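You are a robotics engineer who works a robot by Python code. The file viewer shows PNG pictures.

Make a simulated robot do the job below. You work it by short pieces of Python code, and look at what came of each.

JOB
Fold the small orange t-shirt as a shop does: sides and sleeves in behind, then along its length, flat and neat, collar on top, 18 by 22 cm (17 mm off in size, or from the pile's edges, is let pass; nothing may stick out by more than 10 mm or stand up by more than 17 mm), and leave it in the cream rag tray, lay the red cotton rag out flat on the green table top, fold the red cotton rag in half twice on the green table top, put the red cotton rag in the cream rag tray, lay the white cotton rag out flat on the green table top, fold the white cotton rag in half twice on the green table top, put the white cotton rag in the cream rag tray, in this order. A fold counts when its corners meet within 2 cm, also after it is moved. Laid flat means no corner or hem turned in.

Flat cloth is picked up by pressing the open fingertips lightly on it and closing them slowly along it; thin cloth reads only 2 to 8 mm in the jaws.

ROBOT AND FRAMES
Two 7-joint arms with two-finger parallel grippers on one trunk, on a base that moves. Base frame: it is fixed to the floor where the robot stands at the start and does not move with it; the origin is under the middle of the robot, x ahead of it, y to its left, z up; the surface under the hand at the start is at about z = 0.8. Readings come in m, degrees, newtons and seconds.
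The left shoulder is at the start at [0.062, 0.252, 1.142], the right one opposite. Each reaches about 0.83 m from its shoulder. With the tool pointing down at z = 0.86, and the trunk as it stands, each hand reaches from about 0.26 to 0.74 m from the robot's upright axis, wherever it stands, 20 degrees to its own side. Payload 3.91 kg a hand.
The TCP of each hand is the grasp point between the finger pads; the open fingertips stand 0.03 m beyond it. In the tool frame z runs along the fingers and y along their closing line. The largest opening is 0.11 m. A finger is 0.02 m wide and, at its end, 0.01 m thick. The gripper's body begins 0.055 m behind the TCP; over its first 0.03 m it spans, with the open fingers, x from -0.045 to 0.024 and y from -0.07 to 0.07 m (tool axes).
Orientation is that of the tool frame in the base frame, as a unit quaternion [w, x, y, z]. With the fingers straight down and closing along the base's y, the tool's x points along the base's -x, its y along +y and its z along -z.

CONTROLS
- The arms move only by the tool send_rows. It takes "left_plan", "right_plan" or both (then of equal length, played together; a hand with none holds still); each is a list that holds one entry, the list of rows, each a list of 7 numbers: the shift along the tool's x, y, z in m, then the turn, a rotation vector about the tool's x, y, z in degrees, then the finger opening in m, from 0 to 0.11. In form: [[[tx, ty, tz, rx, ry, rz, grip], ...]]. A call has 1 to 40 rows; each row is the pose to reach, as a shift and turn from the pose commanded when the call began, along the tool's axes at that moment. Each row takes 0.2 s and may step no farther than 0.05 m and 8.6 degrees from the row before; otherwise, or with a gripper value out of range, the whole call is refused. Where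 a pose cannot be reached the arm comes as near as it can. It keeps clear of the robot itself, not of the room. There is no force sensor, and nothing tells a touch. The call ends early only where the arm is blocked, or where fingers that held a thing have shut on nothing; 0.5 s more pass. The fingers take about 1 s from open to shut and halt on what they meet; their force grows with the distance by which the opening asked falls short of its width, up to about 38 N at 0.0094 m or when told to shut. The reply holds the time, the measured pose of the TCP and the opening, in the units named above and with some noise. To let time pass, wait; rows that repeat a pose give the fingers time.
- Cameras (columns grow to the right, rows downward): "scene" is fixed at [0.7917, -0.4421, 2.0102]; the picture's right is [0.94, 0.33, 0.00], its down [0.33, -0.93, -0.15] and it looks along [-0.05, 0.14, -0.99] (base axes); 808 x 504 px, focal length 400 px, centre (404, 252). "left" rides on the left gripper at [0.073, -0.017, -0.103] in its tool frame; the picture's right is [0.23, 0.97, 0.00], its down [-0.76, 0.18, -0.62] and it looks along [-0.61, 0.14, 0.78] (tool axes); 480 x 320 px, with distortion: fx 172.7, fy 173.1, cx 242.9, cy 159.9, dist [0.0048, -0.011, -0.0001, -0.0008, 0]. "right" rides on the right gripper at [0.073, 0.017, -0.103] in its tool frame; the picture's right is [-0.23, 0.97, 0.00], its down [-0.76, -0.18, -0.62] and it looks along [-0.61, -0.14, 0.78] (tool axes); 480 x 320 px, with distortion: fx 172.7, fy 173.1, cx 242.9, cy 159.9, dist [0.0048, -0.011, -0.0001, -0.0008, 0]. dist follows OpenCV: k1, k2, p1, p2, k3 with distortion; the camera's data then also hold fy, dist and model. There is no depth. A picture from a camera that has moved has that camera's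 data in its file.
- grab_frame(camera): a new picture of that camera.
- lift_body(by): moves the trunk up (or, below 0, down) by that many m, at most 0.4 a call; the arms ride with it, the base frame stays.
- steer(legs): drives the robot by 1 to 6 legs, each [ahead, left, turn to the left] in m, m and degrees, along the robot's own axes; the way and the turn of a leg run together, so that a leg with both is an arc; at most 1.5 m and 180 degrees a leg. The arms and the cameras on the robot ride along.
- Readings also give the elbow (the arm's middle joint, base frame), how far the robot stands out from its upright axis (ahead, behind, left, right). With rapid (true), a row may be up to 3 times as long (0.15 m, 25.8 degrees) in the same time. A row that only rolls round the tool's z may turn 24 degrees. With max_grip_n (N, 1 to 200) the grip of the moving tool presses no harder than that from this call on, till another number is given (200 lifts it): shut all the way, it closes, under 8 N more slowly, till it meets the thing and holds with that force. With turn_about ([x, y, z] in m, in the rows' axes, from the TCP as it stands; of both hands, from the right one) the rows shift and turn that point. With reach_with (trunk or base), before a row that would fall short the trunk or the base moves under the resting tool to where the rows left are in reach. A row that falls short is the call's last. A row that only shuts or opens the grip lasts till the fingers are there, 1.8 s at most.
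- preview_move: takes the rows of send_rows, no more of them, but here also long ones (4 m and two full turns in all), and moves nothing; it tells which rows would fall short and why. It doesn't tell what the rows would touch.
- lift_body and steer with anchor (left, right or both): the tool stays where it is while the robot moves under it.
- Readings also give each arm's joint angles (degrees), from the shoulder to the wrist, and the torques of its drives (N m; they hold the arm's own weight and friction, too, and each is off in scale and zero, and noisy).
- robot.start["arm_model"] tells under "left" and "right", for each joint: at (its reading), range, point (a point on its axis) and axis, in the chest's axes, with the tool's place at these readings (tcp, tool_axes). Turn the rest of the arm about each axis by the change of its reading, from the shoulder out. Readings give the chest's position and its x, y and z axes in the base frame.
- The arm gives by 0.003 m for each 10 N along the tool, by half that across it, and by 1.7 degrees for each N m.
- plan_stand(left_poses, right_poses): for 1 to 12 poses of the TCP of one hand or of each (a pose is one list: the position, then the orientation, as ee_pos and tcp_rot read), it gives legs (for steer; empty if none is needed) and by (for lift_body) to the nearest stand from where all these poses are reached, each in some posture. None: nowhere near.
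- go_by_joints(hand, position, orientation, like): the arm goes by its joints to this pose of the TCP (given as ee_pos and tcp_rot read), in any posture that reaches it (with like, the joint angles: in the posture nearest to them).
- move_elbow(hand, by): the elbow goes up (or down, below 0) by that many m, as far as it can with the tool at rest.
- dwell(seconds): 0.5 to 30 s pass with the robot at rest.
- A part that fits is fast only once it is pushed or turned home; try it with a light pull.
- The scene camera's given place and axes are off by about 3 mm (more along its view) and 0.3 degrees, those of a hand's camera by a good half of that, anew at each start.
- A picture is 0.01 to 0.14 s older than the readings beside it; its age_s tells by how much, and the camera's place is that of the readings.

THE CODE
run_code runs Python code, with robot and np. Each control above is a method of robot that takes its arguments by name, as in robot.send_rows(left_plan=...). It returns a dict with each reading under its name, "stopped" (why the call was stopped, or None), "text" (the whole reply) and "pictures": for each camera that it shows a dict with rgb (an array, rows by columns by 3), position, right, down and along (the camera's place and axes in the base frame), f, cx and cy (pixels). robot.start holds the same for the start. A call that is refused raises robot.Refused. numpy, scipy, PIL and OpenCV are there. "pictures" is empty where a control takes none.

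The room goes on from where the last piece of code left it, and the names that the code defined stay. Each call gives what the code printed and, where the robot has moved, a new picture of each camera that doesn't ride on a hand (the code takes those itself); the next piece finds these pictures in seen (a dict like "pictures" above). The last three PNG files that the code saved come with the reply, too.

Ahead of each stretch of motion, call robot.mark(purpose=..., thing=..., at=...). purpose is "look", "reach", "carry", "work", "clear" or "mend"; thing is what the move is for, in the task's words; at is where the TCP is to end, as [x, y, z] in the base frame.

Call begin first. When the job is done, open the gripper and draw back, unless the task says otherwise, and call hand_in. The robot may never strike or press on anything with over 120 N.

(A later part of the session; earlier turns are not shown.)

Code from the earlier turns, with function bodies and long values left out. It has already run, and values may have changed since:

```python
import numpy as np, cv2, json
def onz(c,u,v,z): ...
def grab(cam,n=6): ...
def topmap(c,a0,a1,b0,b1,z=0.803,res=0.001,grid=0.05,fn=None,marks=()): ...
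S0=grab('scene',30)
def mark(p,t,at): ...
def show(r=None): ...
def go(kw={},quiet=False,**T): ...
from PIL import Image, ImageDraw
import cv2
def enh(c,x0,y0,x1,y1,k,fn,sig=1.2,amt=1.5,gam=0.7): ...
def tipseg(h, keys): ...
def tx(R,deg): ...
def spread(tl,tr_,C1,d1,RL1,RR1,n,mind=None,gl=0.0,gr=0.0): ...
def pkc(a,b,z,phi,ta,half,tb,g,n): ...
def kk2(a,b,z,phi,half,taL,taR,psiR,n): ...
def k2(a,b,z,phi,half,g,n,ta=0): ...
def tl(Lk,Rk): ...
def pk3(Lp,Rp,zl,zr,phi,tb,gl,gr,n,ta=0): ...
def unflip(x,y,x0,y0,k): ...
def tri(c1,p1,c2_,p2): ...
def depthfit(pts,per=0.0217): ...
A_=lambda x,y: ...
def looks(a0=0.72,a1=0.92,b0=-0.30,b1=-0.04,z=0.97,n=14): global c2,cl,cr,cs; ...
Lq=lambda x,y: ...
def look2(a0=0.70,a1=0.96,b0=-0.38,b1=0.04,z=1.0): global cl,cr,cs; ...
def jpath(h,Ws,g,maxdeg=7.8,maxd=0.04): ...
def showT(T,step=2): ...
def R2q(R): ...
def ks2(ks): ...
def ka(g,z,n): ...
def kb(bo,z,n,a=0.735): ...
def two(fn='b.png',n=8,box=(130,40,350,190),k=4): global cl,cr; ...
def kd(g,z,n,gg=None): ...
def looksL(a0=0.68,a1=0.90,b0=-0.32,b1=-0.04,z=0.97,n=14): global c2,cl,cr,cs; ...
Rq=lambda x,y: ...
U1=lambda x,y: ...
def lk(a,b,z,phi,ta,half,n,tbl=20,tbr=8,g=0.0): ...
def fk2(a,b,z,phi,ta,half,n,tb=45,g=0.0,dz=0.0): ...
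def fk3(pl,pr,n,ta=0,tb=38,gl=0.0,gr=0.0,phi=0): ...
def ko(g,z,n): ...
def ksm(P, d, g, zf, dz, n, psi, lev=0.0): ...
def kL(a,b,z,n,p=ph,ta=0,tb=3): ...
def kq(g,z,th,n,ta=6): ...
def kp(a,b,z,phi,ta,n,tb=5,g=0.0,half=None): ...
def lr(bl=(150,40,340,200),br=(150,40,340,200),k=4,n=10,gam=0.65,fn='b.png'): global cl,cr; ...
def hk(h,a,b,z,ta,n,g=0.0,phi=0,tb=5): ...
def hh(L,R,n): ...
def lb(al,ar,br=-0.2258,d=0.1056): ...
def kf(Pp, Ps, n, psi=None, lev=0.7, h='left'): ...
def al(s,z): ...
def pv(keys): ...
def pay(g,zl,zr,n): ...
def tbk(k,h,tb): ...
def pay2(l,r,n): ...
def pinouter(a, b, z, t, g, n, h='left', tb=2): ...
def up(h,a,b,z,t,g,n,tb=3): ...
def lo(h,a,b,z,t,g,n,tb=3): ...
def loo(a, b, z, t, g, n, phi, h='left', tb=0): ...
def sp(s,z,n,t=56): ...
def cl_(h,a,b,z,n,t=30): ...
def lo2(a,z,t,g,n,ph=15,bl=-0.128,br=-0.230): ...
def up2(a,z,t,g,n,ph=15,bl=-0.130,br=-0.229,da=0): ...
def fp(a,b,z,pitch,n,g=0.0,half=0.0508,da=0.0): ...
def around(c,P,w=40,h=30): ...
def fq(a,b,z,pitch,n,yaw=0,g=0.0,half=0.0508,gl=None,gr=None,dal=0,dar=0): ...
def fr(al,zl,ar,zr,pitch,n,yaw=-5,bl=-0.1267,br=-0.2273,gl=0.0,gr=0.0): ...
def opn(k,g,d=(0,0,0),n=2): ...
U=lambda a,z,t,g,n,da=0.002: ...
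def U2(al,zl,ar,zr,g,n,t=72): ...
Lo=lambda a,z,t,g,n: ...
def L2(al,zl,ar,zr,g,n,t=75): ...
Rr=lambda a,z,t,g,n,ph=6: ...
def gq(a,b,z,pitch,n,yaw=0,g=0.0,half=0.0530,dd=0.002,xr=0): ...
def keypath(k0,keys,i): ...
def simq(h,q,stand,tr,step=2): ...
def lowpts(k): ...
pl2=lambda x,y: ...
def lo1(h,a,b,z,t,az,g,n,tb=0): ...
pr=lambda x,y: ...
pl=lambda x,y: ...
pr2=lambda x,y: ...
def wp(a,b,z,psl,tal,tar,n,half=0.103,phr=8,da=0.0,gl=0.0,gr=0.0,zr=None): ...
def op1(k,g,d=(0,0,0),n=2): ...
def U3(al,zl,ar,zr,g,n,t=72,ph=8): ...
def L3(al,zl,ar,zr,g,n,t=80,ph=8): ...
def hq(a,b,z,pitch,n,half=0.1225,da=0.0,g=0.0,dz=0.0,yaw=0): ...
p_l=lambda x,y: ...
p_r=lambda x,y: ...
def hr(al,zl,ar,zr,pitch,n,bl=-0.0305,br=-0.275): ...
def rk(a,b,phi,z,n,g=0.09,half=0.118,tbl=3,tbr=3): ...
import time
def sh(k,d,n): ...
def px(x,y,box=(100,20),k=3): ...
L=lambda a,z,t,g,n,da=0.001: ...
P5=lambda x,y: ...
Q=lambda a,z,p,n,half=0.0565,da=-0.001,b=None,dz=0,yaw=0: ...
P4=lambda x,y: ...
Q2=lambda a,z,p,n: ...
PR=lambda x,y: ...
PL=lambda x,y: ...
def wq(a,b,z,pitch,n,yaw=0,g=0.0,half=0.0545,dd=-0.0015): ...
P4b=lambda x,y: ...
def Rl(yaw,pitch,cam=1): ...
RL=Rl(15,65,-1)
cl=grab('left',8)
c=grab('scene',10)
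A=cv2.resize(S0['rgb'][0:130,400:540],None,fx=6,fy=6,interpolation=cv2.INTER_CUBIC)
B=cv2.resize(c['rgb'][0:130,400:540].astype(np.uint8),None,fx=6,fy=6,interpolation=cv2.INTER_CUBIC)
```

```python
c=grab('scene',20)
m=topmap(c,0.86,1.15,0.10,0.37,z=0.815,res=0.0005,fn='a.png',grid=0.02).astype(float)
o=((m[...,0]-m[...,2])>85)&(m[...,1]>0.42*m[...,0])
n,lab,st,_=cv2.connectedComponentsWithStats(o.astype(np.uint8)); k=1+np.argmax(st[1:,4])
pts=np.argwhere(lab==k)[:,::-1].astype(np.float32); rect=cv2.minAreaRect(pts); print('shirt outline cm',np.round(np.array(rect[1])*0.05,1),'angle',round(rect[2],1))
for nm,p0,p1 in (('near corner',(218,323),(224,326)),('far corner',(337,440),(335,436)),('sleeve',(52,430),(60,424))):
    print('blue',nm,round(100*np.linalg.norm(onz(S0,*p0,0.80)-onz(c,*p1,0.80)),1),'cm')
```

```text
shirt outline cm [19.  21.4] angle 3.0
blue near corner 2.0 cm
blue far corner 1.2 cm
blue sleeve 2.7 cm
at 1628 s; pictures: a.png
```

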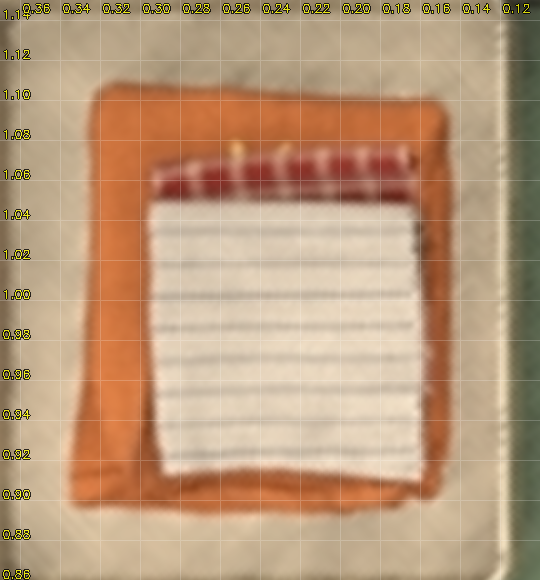

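Request:
hand_in()

```text
Handed in.
```

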